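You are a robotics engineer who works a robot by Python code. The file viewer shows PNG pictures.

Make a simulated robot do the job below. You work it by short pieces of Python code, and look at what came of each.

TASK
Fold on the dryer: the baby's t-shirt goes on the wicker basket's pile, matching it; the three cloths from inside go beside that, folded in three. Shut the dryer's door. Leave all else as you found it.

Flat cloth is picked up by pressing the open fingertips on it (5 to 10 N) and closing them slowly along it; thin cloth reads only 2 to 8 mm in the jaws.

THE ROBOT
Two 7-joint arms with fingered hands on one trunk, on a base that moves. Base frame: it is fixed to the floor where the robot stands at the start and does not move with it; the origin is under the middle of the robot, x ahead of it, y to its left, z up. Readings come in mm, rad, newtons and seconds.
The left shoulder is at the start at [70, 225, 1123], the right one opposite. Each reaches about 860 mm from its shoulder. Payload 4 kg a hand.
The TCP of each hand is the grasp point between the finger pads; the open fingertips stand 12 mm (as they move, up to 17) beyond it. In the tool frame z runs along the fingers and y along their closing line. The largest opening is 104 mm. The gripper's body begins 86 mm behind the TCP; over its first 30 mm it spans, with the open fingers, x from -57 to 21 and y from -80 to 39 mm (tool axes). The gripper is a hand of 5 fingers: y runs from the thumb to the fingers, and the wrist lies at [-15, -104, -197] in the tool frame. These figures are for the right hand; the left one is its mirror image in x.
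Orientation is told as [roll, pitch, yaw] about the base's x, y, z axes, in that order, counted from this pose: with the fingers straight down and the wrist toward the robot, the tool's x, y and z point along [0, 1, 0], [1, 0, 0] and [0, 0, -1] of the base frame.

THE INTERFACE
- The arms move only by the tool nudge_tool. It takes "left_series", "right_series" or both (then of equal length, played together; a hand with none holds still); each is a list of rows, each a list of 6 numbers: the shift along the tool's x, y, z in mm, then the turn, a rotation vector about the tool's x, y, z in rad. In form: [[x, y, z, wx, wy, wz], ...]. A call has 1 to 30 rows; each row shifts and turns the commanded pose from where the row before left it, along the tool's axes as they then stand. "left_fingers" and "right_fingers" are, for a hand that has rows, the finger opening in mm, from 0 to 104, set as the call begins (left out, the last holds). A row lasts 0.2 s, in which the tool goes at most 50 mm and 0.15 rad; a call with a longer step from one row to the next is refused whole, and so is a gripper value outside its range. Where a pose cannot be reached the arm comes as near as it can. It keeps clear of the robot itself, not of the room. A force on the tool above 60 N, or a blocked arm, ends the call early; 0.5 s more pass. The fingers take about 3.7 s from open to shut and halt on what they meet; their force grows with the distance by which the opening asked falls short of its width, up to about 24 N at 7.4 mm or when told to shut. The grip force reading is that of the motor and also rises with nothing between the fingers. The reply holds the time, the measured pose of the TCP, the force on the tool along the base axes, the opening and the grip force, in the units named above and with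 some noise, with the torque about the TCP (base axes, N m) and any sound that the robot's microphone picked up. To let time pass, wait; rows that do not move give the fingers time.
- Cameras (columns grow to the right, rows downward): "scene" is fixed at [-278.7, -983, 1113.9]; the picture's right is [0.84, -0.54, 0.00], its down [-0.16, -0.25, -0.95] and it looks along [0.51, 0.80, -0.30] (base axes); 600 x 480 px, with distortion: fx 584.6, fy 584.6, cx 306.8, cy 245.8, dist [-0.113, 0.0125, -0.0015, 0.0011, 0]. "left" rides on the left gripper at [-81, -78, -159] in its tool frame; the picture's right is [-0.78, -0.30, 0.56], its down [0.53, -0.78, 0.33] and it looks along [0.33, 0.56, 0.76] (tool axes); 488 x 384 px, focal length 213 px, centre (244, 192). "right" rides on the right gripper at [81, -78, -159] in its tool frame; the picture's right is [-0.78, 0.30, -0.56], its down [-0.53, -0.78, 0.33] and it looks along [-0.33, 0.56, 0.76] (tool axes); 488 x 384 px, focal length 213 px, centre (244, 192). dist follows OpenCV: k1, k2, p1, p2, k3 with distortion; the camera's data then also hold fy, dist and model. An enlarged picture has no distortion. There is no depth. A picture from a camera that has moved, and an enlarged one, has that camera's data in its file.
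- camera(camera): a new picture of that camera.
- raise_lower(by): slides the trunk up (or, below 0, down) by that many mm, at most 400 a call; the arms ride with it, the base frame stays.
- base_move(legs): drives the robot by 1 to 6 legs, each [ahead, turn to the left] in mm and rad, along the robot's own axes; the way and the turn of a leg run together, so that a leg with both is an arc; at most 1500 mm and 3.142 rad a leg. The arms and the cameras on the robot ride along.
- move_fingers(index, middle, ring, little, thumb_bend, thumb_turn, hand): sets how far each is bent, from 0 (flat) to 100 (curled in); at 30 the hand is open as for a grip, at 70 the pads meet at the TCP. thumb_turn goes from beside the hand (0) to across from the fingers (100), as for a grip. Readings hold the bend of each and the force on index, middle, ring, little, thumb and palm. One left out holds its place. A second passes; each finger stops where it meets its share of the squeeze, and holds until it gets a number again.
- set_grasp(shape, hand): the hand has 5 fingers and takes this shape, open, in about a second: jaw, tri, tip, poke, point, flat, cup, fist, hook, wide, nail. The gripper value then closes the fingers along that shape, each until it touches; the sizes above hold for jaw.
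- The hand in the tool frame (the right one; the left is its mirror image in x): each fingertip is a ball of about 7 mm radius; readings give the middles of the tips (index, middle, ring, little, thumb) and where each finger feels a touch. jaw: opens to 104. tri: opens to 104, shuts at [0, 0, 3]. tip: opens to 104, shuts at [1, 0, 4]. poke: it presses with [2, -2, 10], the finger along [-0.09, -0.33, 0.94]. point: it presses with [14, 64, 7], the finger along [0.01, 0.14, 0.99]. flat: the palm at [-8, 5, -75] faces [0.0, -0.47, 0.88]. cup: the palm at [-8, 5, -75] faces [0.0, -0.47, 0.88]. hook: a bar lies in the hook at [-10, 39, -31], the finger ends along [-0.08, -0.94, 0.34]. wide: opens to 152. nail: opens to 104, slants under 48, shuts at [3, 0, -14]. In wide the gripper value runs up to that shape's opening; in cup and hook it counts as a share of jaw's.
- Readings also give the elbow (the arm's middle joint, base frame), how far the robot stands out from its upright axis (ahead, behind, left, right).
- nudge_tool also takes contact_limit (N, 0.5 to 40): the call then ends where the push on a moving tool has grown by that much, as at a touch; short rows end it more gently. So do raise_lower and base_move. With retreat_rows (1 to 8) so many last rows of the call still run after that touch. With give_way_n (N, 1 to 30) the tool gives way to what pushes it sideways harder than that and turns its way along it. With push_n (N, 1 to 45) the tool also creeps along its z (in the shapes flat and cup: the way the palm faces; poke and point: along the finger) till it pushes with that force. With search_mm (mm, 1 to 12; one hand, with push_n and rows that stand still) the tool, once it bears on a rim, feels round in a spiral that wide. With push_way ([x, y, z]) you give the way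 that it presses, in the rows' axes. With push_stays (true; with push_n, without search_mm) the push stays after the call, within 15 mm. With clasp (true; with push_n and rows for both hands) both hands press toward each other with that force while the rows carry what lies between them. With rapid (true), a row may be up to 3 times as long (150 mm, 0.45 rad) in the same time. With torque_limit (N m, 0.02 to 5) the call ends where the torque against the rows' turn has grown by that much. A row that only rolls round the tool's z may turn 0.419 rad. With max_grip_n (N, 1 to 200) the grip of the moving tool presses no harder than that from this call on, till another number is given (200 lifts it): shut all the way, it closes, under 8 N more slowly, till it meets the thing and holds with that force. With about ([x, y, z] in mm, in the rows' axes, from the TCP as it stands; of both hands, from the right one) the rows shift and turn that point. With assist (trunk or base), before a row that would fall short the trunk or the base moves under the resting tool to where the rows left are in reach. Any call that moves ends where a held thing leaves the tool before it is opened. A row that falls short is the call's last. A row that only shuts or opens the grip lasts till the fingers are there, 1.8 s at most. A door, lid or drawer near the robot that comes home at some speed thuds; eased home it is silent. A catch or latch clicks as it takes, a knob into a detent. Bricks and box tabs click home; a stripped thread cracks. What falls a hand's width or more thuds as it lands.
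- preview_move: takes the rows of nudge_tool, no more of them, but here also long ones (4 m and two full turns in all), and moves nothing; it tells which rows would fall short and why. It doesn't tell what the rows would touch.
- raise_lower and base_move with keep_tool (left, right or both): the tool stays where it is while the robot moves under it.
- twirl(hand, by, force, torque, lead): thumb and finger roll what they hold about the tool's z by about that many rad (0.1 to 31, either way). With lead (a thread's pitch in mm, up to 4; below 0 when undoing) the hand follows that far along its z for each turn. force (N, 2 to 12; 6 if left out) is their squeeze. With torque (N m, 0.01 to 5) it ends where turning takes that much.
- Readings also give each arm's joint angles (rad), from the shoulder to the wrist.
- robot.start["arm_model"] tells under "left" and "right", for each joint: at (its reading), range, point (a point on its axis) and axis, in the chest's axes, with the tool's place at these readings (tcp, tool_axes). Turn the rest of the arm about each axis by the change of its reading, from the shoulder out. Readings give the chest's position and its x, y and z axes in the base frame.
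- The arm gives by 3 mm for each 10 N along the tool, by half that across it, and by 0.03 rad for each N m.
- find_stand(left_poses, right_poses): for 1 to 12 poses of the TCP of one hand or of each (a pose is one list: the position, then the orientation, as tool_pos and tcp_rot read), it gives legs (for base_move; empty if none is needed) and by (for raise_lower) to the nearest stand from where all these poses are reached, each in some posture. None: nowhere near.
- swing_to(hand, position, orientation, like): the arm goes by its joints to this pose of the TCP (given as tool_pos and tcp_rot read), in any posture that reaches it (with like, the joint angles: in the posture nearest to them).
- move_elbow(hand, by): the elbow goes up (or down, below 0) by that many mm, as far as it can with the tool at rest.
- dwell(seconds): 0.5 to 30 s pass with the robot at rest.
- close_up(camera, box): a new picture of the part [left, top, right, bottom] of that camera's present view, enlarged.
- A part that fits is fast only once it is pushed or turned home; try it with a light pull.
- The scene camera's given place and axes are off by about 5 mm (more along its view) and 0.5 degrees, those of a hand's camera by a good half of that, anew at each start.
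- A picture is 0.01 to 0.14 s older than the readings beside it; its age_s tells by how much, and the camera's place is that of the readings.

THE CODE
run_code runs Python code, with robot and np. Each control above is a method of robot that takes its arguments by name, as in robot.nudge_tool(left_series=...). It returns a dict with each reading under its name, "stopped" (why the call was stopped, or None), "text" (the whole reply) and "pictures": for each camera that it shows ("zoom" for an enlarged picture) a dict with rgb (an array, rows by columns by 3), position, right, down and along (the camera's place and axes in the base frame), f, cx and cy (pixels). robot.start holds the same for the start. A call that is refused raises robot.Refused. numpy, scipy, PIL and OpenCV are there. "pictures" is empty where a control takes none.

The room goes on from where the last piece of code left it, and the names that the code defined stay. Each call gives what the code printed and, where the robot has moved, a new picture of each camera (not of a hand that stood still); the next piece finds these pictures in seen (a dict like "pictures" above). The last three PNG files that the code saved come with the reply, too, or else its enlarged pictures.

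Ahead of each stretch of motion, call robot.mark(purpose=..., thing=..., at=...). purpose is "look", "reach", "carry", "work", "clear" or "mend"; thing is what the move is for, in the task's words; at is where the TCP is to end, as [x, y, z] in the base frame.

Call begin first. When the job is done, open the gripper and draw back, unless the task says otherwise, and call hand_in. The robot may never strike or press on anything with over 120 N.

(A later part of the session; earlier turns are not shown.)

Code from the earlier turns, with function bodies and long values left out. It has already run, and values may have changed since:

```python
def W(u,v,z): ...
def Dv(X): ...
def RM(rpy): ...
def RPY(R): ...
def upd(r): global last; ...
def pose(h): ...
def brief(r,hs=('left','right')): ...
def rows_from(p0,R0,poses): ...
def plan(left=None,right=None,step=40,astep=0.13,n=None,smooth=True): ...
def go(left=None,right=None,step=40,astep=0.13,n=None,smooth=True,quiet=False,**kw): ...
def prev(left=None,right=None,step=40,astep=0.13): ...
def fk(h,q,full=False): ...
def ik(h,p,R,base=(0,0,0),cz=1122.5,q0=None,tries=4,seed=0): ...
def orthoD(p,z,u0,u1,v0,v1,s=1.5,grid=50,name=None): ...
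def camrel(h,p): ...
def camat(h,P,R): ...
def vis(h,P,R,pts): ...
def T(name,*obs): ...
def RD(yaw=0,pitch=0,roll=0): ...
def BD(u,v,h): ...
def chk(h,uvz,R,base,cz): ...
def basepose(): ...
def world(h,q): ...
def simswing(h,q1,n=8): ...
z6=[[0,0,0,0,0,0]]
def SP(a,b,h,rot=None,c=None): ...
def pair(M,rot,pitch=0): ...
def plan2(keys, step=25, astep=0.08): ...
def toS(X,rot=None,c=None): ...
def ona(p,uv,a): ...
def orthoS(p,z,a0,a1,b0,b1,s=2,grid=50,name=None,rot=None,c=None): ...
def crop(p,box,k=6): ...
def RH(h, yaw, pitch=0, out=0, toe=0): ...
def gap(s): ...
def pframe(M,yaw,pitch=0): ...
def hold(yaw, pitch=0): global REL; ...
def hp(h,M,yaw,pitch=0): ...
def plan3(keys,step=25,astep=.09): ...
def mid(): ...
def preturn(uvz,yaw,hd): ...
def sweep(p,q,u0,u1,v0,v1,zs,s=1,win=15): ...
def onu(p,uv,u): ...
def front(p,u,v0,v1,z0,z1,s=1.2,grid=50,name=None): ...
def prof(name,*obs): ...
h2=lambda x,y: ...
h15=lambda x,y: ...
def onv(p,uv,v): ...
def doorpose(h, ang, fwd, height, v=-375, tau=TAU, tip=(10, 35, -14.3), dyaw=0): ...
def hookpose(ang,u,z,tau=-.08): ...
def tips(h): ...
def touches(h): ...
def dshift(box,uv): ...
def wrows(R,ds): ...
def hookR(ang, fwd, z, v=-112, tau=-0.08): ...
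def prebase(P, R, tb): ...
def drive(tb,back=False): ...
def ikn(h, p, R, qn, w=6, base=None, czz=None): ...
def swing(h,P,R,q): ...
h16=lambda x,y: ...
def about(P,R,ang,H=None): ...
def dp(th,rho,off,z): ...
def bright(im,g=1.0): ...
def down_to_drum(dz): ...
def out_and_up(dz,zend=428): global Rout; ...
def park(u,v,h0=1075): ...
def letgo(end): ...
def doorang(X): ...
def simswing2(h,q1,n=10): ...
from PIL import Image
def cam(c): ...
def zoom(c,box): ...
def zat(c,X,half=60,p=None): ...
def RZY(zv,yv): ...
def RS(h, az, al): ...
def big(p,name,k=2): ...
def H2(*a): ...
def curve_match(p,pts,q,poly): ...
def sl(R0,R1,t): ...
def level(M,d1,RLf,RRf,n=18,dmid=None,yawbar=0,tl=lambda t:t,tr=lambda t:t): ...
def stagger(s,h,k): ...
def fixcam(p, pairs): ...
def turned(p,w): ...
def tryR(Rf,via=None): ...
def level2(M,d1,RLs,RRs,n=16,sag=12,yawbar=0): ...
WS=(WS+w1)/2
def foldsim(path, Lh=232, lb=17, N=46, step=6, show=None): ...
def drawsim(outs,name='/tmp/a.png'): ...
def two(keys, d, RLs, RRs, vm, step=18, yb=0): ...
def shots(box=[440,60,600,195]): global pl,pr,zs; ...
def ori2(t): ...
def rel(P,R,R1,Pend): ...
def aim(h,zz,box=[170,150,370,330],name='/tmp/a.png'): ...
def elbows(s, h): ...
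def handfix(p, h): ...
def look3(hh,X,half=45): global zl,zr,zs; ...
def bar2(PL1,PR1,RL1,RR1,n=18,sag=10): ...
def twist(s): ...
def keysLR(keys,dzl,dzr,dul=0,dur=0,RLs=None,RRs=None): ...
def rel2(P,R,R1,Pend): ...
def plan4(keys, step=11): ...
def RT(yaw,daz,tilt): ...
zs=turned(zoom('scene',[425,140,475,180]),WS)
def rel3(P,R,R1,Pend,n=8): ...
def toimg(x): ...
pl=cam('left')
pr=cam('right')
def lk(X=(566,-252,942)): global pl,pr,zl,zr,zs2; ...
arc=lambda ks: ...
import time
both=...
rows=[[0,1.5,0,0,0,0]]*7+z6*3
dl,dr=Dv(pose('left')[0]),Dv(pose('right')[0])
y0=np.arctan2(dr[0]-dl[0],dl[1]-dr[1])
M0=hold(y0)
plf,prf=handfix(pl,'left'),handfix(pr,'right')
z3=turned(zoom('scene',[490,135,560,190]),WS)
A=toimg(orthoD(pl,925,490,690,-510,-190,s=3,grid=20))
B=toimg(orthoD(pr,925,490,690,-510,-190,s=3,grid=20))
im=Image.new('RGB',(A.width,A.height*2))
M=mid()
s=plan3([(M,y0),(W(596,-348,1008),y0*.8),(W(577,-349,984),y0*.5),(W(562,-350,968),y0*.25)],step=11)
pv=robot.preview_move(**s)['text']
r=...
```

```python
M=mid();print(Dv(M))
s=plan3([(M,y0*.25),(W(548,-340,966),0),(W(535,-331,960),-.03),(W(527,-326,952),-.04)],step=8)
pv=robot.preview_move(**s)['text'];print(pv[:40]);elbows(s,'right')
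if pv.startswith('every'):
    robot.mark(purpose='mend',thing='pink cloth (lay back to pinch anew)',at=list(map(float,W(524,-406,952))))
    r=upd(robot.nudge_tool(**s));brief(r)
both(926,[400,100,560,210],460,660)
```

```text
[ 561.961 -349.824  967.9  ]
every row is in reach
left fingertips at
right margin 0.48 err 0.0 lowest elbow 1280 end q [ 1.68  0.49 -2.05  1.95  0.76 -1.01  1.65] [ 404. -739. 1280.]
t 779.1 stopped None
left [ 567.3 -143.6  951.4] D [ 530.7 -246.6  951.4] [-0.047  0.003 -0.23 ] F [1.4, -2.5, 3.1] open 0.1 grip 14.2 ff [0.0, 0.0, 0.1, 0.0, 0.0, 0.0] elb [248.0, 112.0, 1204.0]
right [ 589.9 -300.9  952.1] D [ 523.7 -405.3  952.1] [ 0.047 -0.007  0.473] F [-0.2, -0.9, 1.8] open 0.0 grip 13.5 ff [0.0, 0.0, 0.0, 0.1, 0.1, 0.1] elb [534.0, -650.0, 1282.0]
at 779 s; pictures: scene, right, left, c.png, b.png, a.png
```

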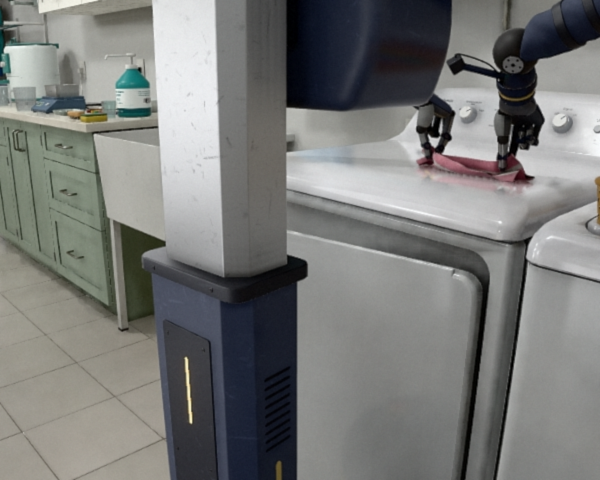

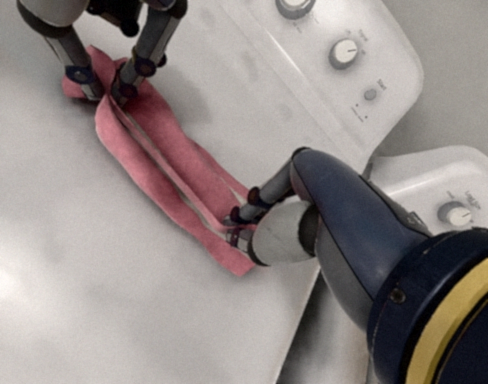

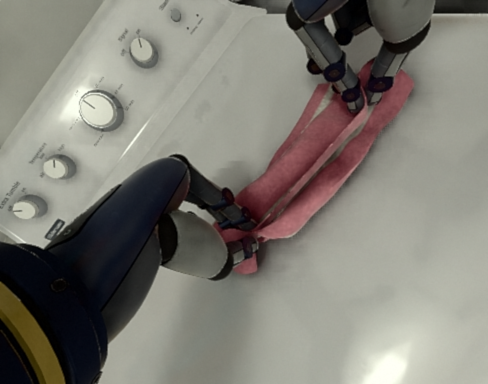

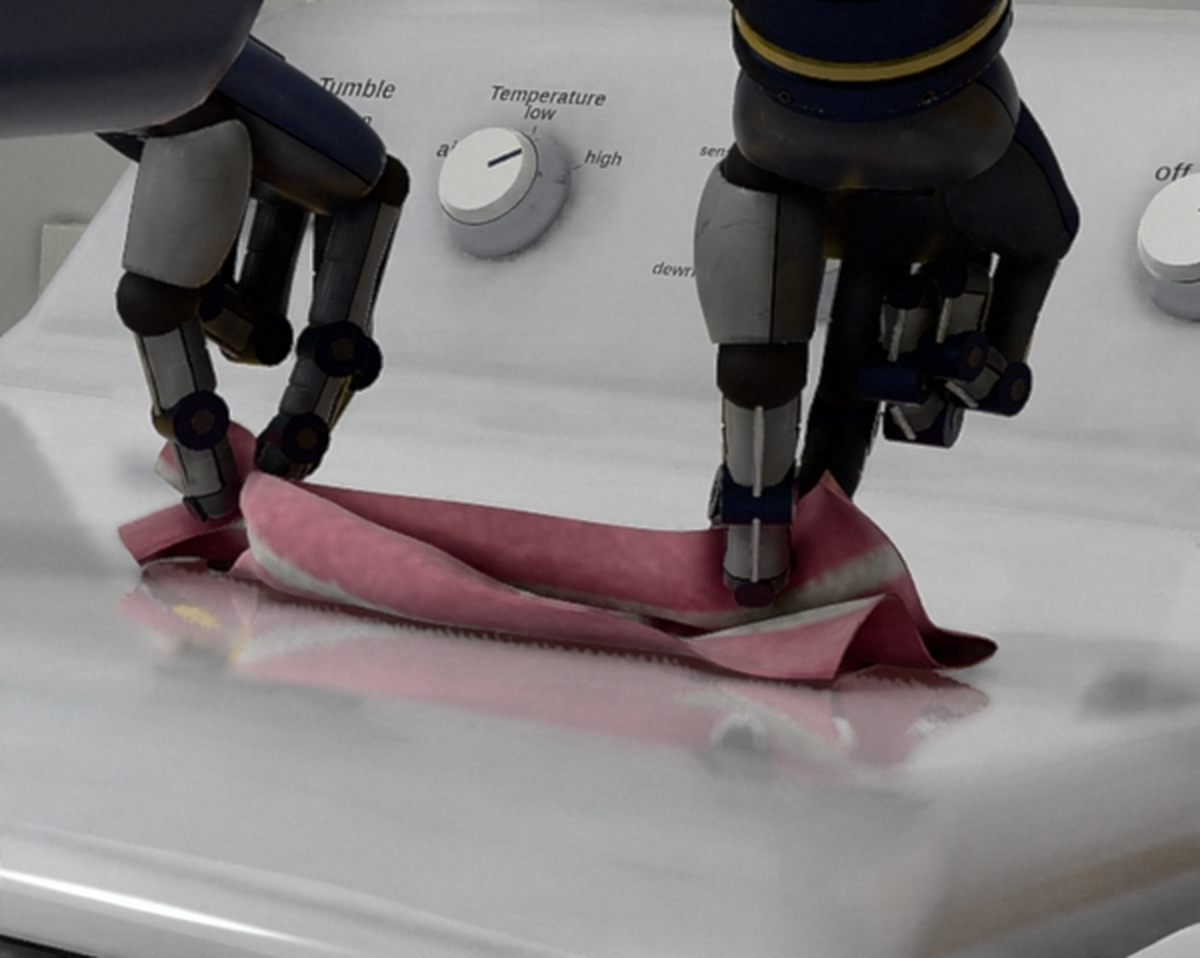

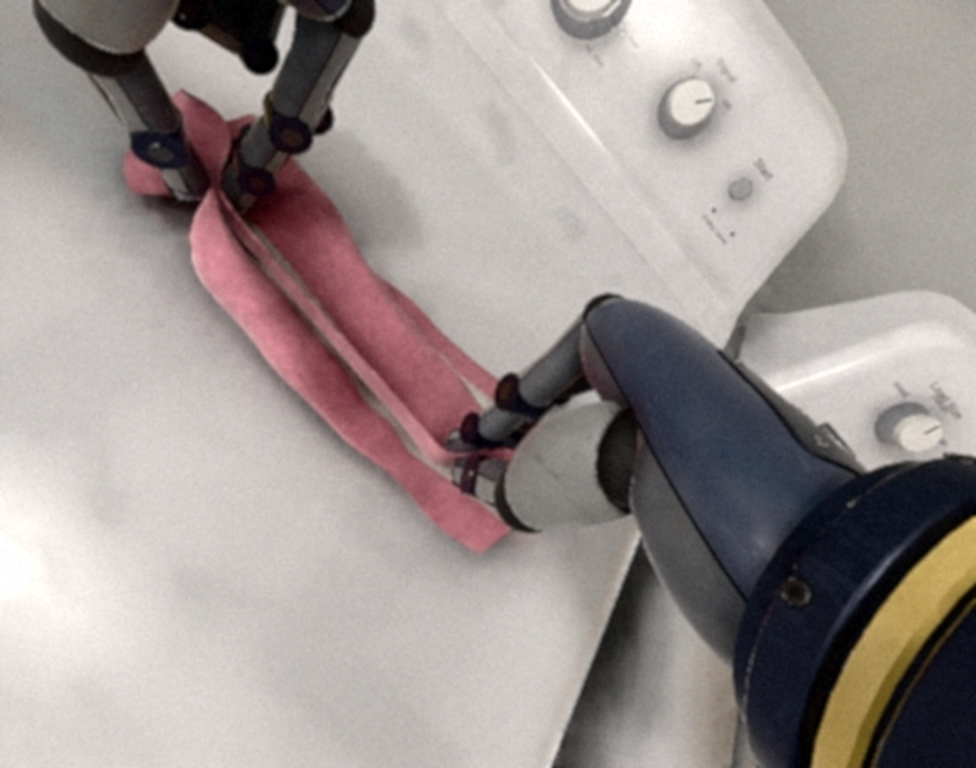

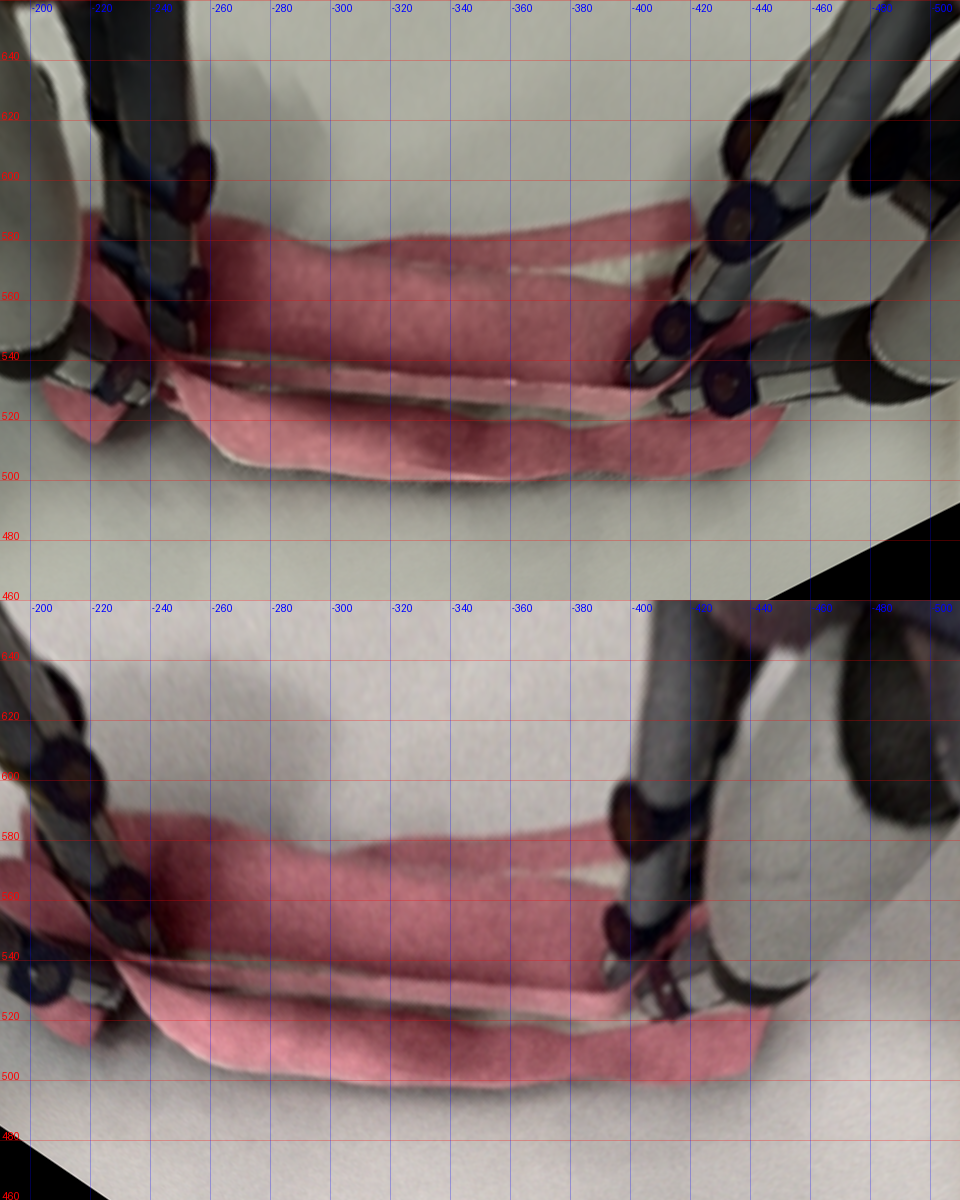

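```python
PR,RR=pose('right');RRq=RH('right',0,0,.05,.33)
ps=[(PR+W(-4,0,0),RR),(PR+W(-9,0,0),RR),(PR+W(-13,0,-1),RR)]
robot.mark(purpose='mend',thing='pink cloth (pinch anew on the right)',at=list(map(float,W(511,-410,985))))
r=upd(robot.nudge_tool(right_series=rows_from(PR,RR,ps)))
PR,RR=pose('right')
ps=[(PR+W(0,0,1),RR),(PR+W(-1,0,3),RR),(PR+W(-2,0,6),RR),(PR+W(-4,0,11),RR),(PR+W(-6,-1,18),RR),(PR+W(-6,-2,27),sl(RR,RRq,.4)),(PR+W(-4,-4,35),sl(RR,RRq,.8)),(W(510,-410,990),RRq)]
s=dict(right_series=rows_from(PR,RR,ps));print(gap(dict(s,left_series=z6*8)))
r=upd(robot.nudge_tool(**s,right_fingers=48));brief(r)
both(926,[400,100,560,210],460,660)
```

```text
[11. 11. 11. 12. 15. 20. 26. 28.]
t 783.0 stopped None
left [ 567.3 -143.4  951.5] D [ 530.8 -246.4  951.5] [-0.045  0.004 -0.23 ] F [0.8, -0.3, 2.6] open 0.1 grip 14.1 ff [0.1, 0.0, 0.0, 0.0, 0.0, 0.1] elb [248.0, 112.0, 1205.0]
right [ 577.7 -308.3  990.3] D [ 510.3 -410.3  990.3] [0.052 0.003 0.517] F [-0.3, -1.4, 0.6] open 48.3 grip 0.1 ff [0.0, 0.0, 0.0, 0.0, 0.1, 0.0] elb [528.0, -666.0, 1308.0]
at 783 s; pictures: scene, right, c.png, b.png, a.png
```

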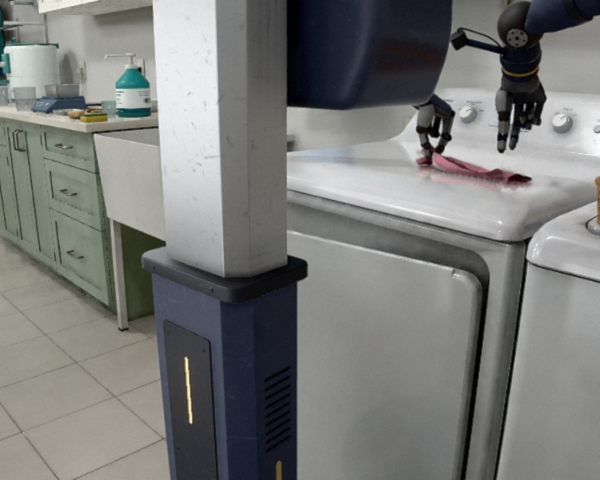

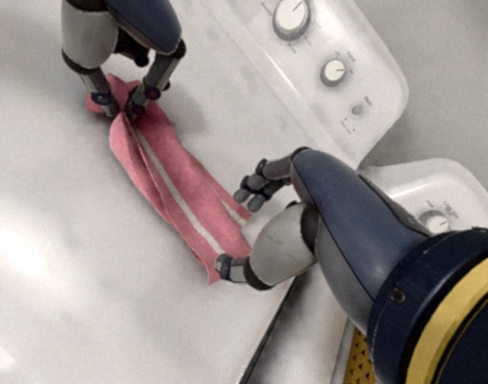

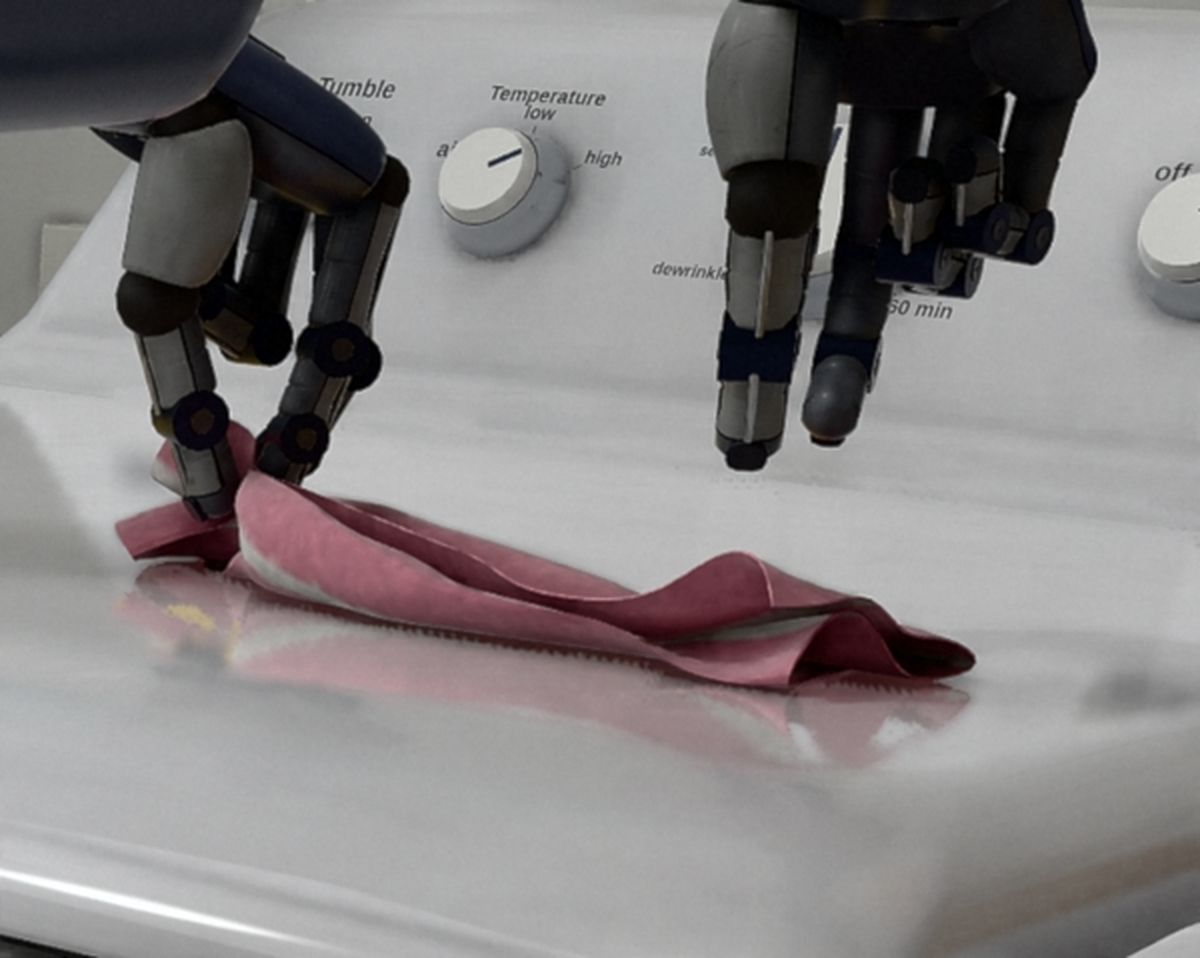

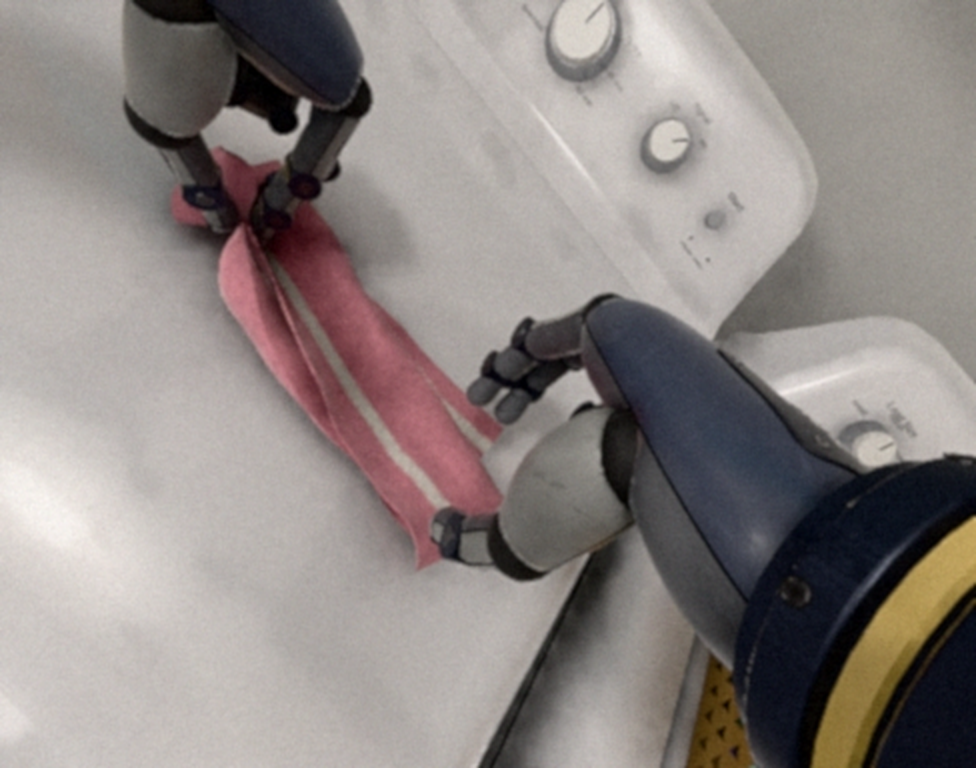

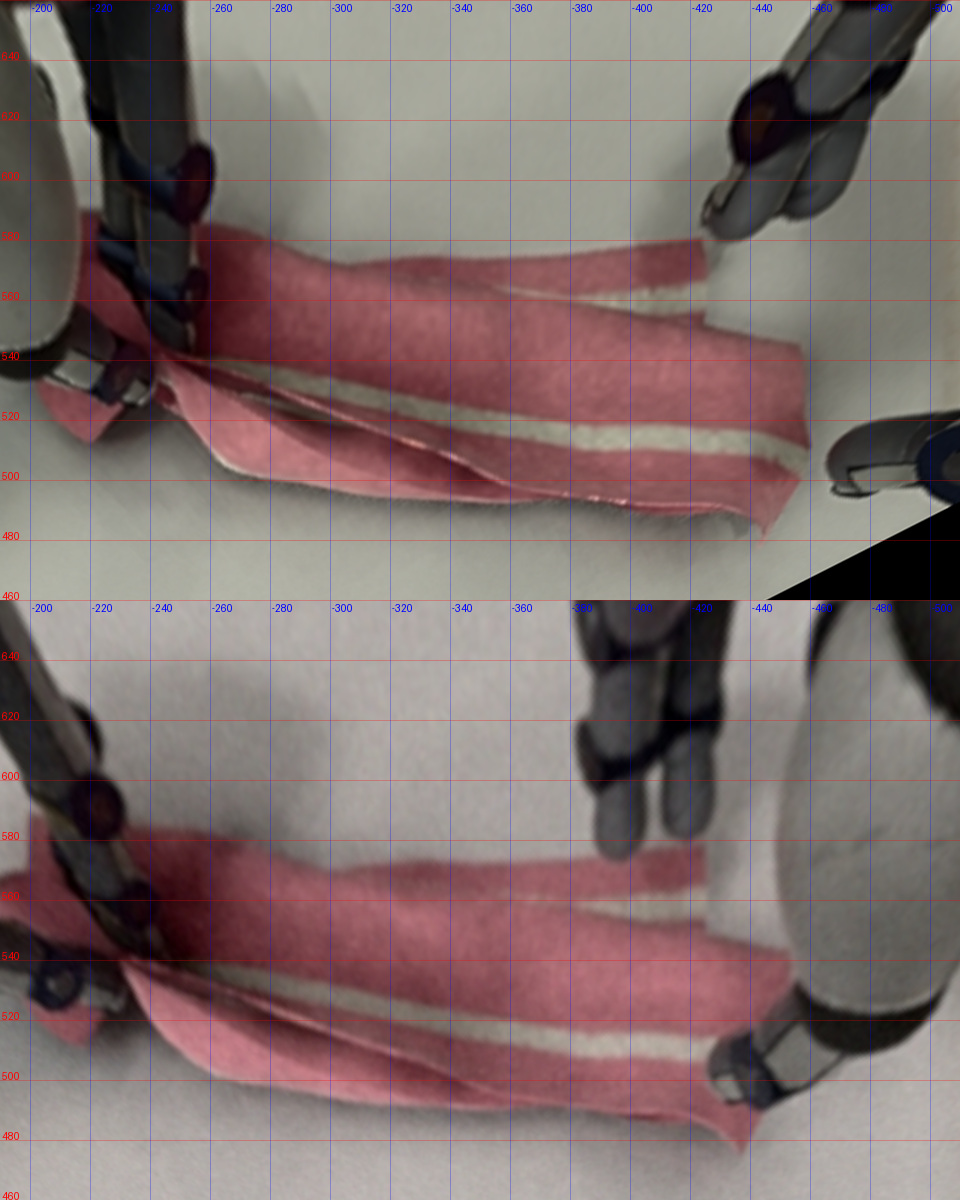

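```python
s=plan(None,[(W(500,-405,972),RRq),(W(499,-404,948),RRq)],step=11)
g=gap(dict(s,left_series=z6*len(s['right_series'])));pv=robot.preview_move(**s)['text'];print(g,pv[:40]);elbows(s,'right')
if pv.startswith('every') and g.min()>8:
    robot.mark(purpose='mend',thing='pink cloth (pinch anew on the right)',at=list(map(float,W(499,-404,937))))
    r=upd(robot.nudge_tool(**s))
    r=upd(robot.nudge_tool(right_series=[[0,0,2.5,0,0,0]]*3+z6*5,push_n=9));brief(r,['right'])
    print(tips('right')[[0,1,4]])
    shots([400,100,560,210])
    zl=zat('left',W(500,-404,930),50,pl);big(zl,'/tmp/a.png')
```

```text
[25. 22. 19. 18. 17.] every row is in reach
right fingertips a
right margin 0.47 err 0.0 lowest elbow 1279 end q [ 1.68  0.5  -2.07  2.02  0.73 -1.02  1.67] [ 403. -741. 1279.]
t 786.6 stopped None
right [ 566.1 -302.9  937.4] D [ 499.9 -402.9  937.4] [ 0.042 -0.016  0.518] F [0.5, -2.4, 9.8] open 48.4 grip 0.1 ff [0.0, 0.1, 0.0, 0.0, 0.1, 0.0] elb [535.0, -650.0, 1270.0]
[[ 526.1 -383.2  934.8]
 [ 531.  -401.7  934.4]
 [ 468.3 -414.1  933.5]]
at 787 s; pictures: scene, right, c.png, b.png, a.png
```

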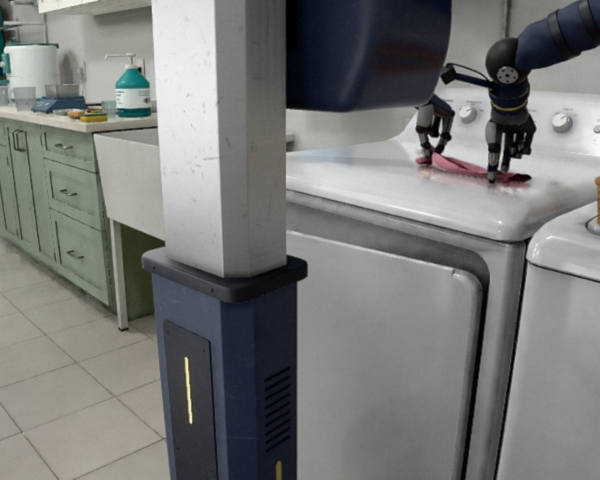

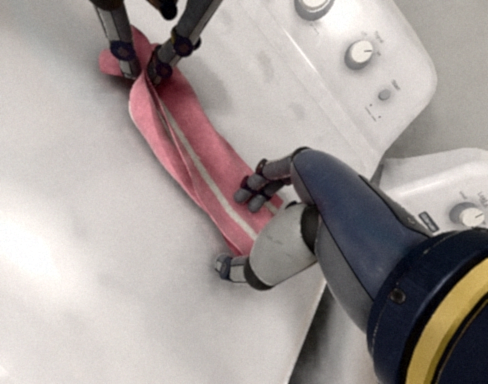

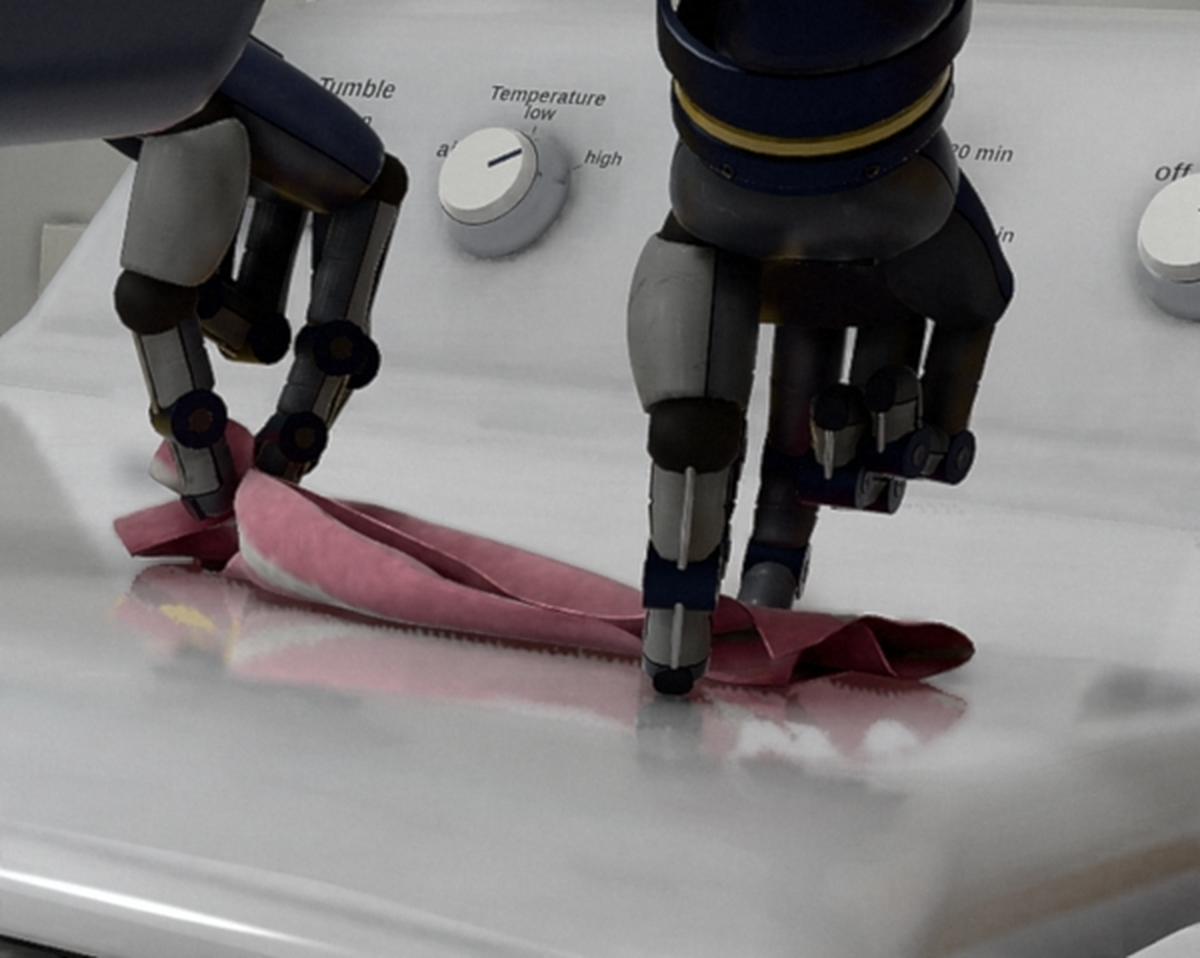

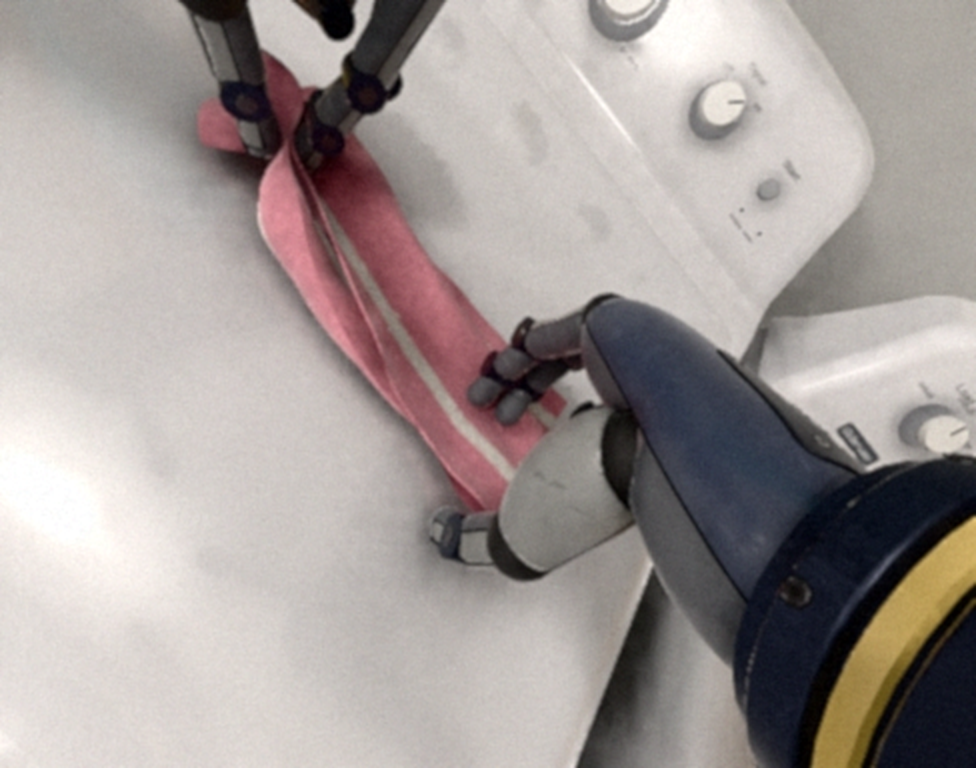

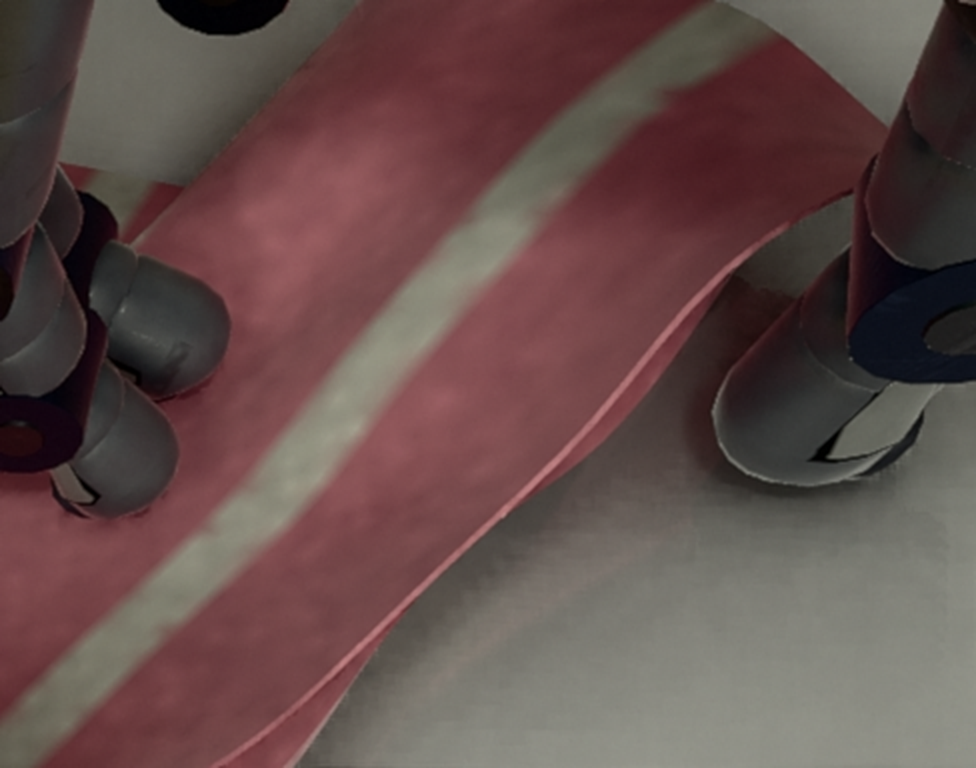

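```python
robot.mark(purpose='work',thing='pink cloth (pinch)',at=list(map(float,W(511,-399,937))))
rows=[[0,1.5,0,0,0,0]]*8+z6*3
r=upd(robot.nudge_tool(right_series=rows,push_n=9,right_fingers=0,max_grip_n=14));brief(r,['right'])
(PL,RL),(PR,RR)=pose('left'),pose('right')
s=plan([(PL+W(1,0,5),RL),(PL+W(8,0,24),RL)],[(PR+W(3,-2,15),RR),(PR+W(16,-5,38),RR)],step=10)
print(gap(s))
robot.mark(purpose='carry',thing='pink cloth',at=list(map(float,W(610,-870,1100))))
r=upd(robot.nudge_tool(**s));brief(r)
shots([400,100,560,210])
```

```text
t 789.3 stopped None
right [ 575.6 -296.8  937.8] D [ 510.4 -398.6  937.8] [ 0.045 -0.005  0.518] F [-0.5, -0.4, 7.9] open 0.0 grip 13.2 ff [0.0, 0.0, 0.0, 0.0, 0.0, 0.0] elb [535.0, -646.0, 1271.0]
[10. 11. 11. 11. 12.]
t 790.9 stopped None
left [ 575.4 -142.4  976.1] D [ 538.9 -246.9  976.1] [-0.045  0.004 -0.229] F [0.1, -1.8, 0.2] open 0.1 grip 13.7 ff [0.1, 0.0, 0.0, 0.0, 0.0, 0.1] elb [252.0, 111.0, 1214.0]
right [ 592.4 -299.8  972.1] D [ 526.3 -404.7  972.1] [ 0.044 -0.002  0.517] F [-0.9, 0.7, -0.8] open 0.0 grip 14.7 ff [0.0, 0.0, 0.1, 0.0, 0.0, 0.1] elb [532.0, -655.0, 1296.0]
at 791 s; pictures: scene, right, left, c.png, a.png, b.png
```

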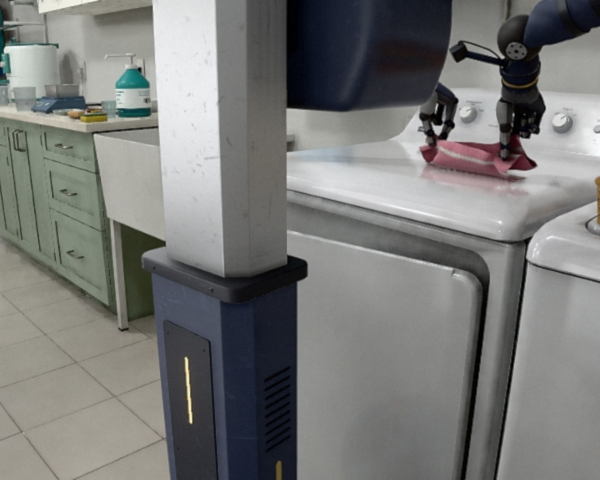

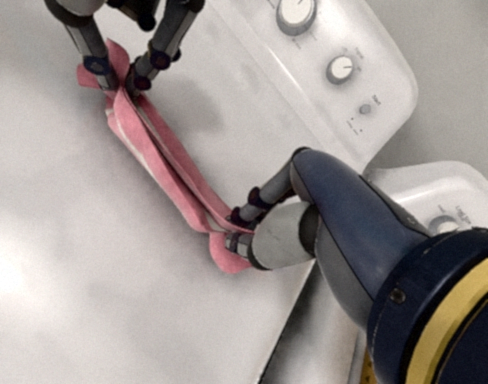

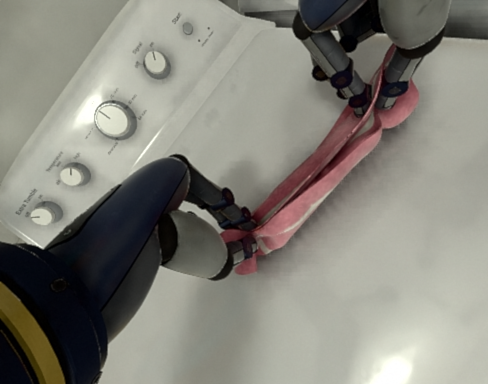

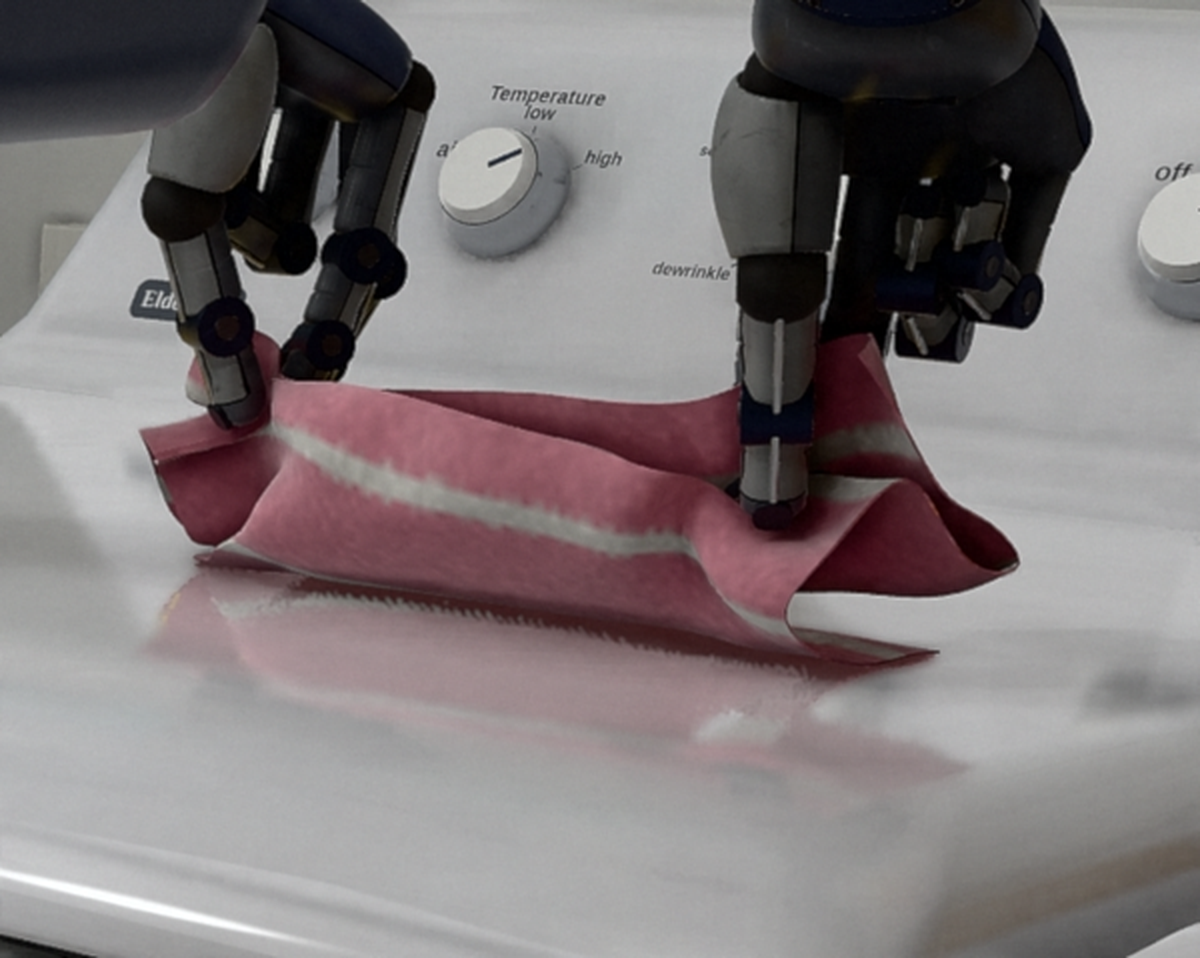

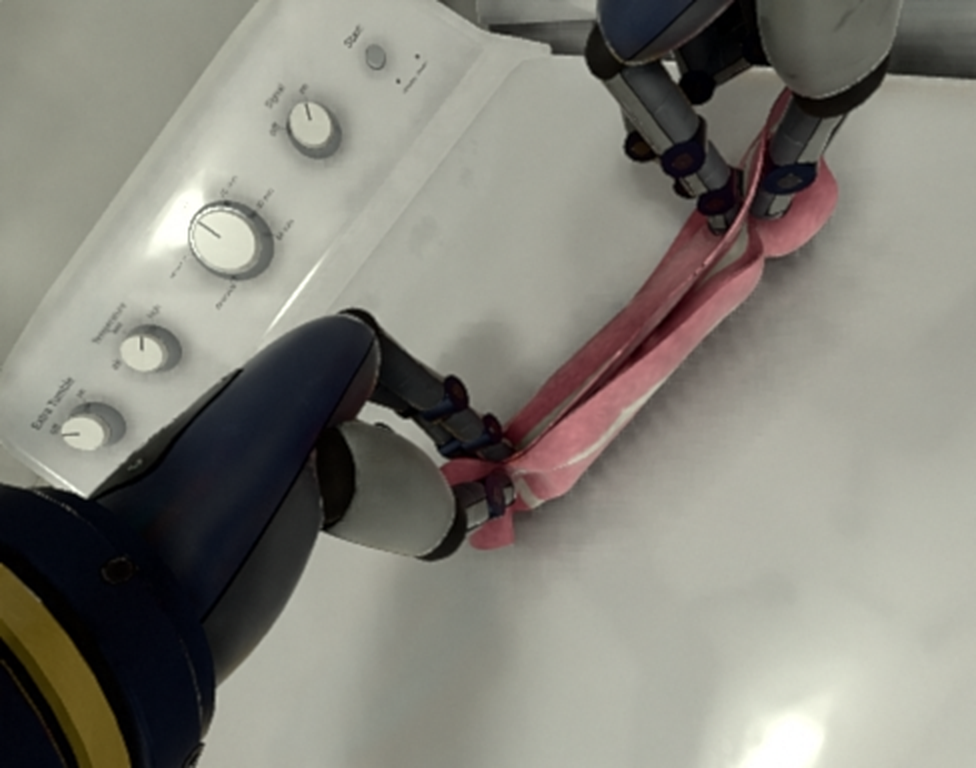

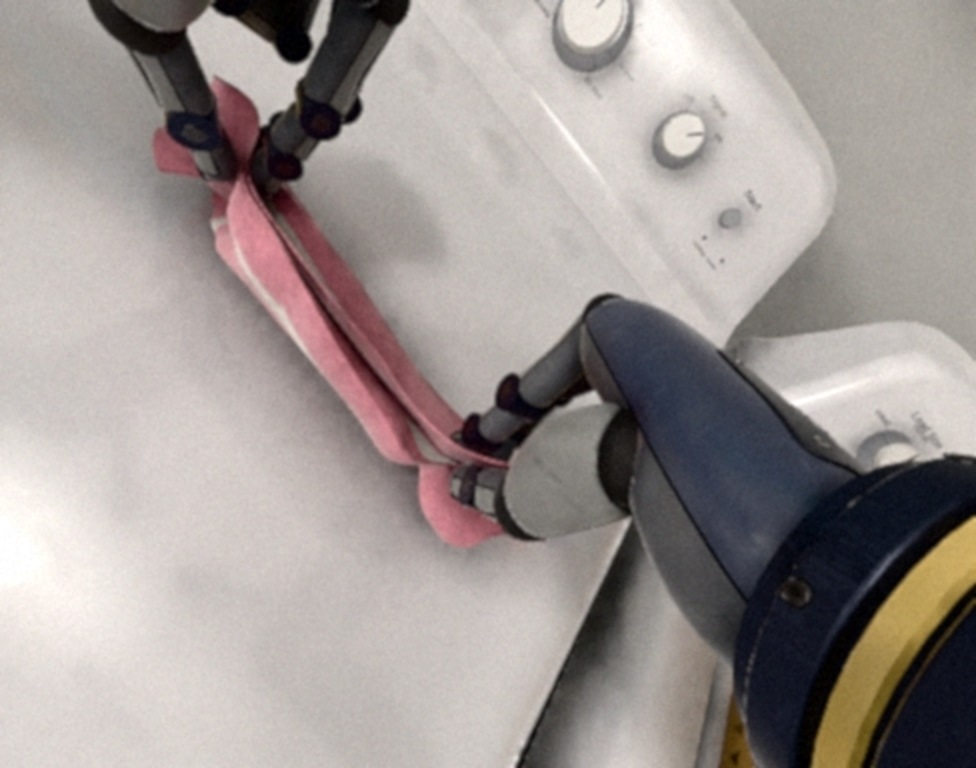

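```python
(PL,RL),(PR,RR)=pose('left'),pose('right')
s=plan([(W(552,-248,1005),RL),(W(575,-250,1045),RL)],[(W(545,-405,1012),RR),(W(575,-405,1072),RR)],step=16)
pv=robot.preview_move(**s)['text'];print(gap(s),pv[:30])
if pv.startswith('every') and gap(s).min()>8:
    r=upd(robot.nudge_tool(**s));brief(r)
time.sleep(.8)
shots([415,70,575,198])
```

```text
[12. 11. 11. 11. 12. 12. 13.] every row is in reach
left fin
t 792.8 stopped None
left [ 610.5 -138.5 1044.8] D [ 574.1 -249.6 1044.8] [-0.045  0.005 -0.229] F [-0.7, 0.4, -0.4] open 0.1 grip 14.0 ff [0.0, 0.1, 0.1, 0.1, 0.0, 0.0] elb [272.0, 101.0, 1247.0]
right [ 640.2 -291.3 1071.7] D [ 574.9 -405.2 1071.7] [ 0.044 -0.002  0.517] F [0.3, -0.4, 1.0] open 0.0 grip 13.6 ff [0.1, 0.1, 0.0, 0.1, 0.0, 0.0] elb [520.0, -662.0, 1346.0]
at 794 s; pictures: scene, right, left, c.png, a.png, b.png
```

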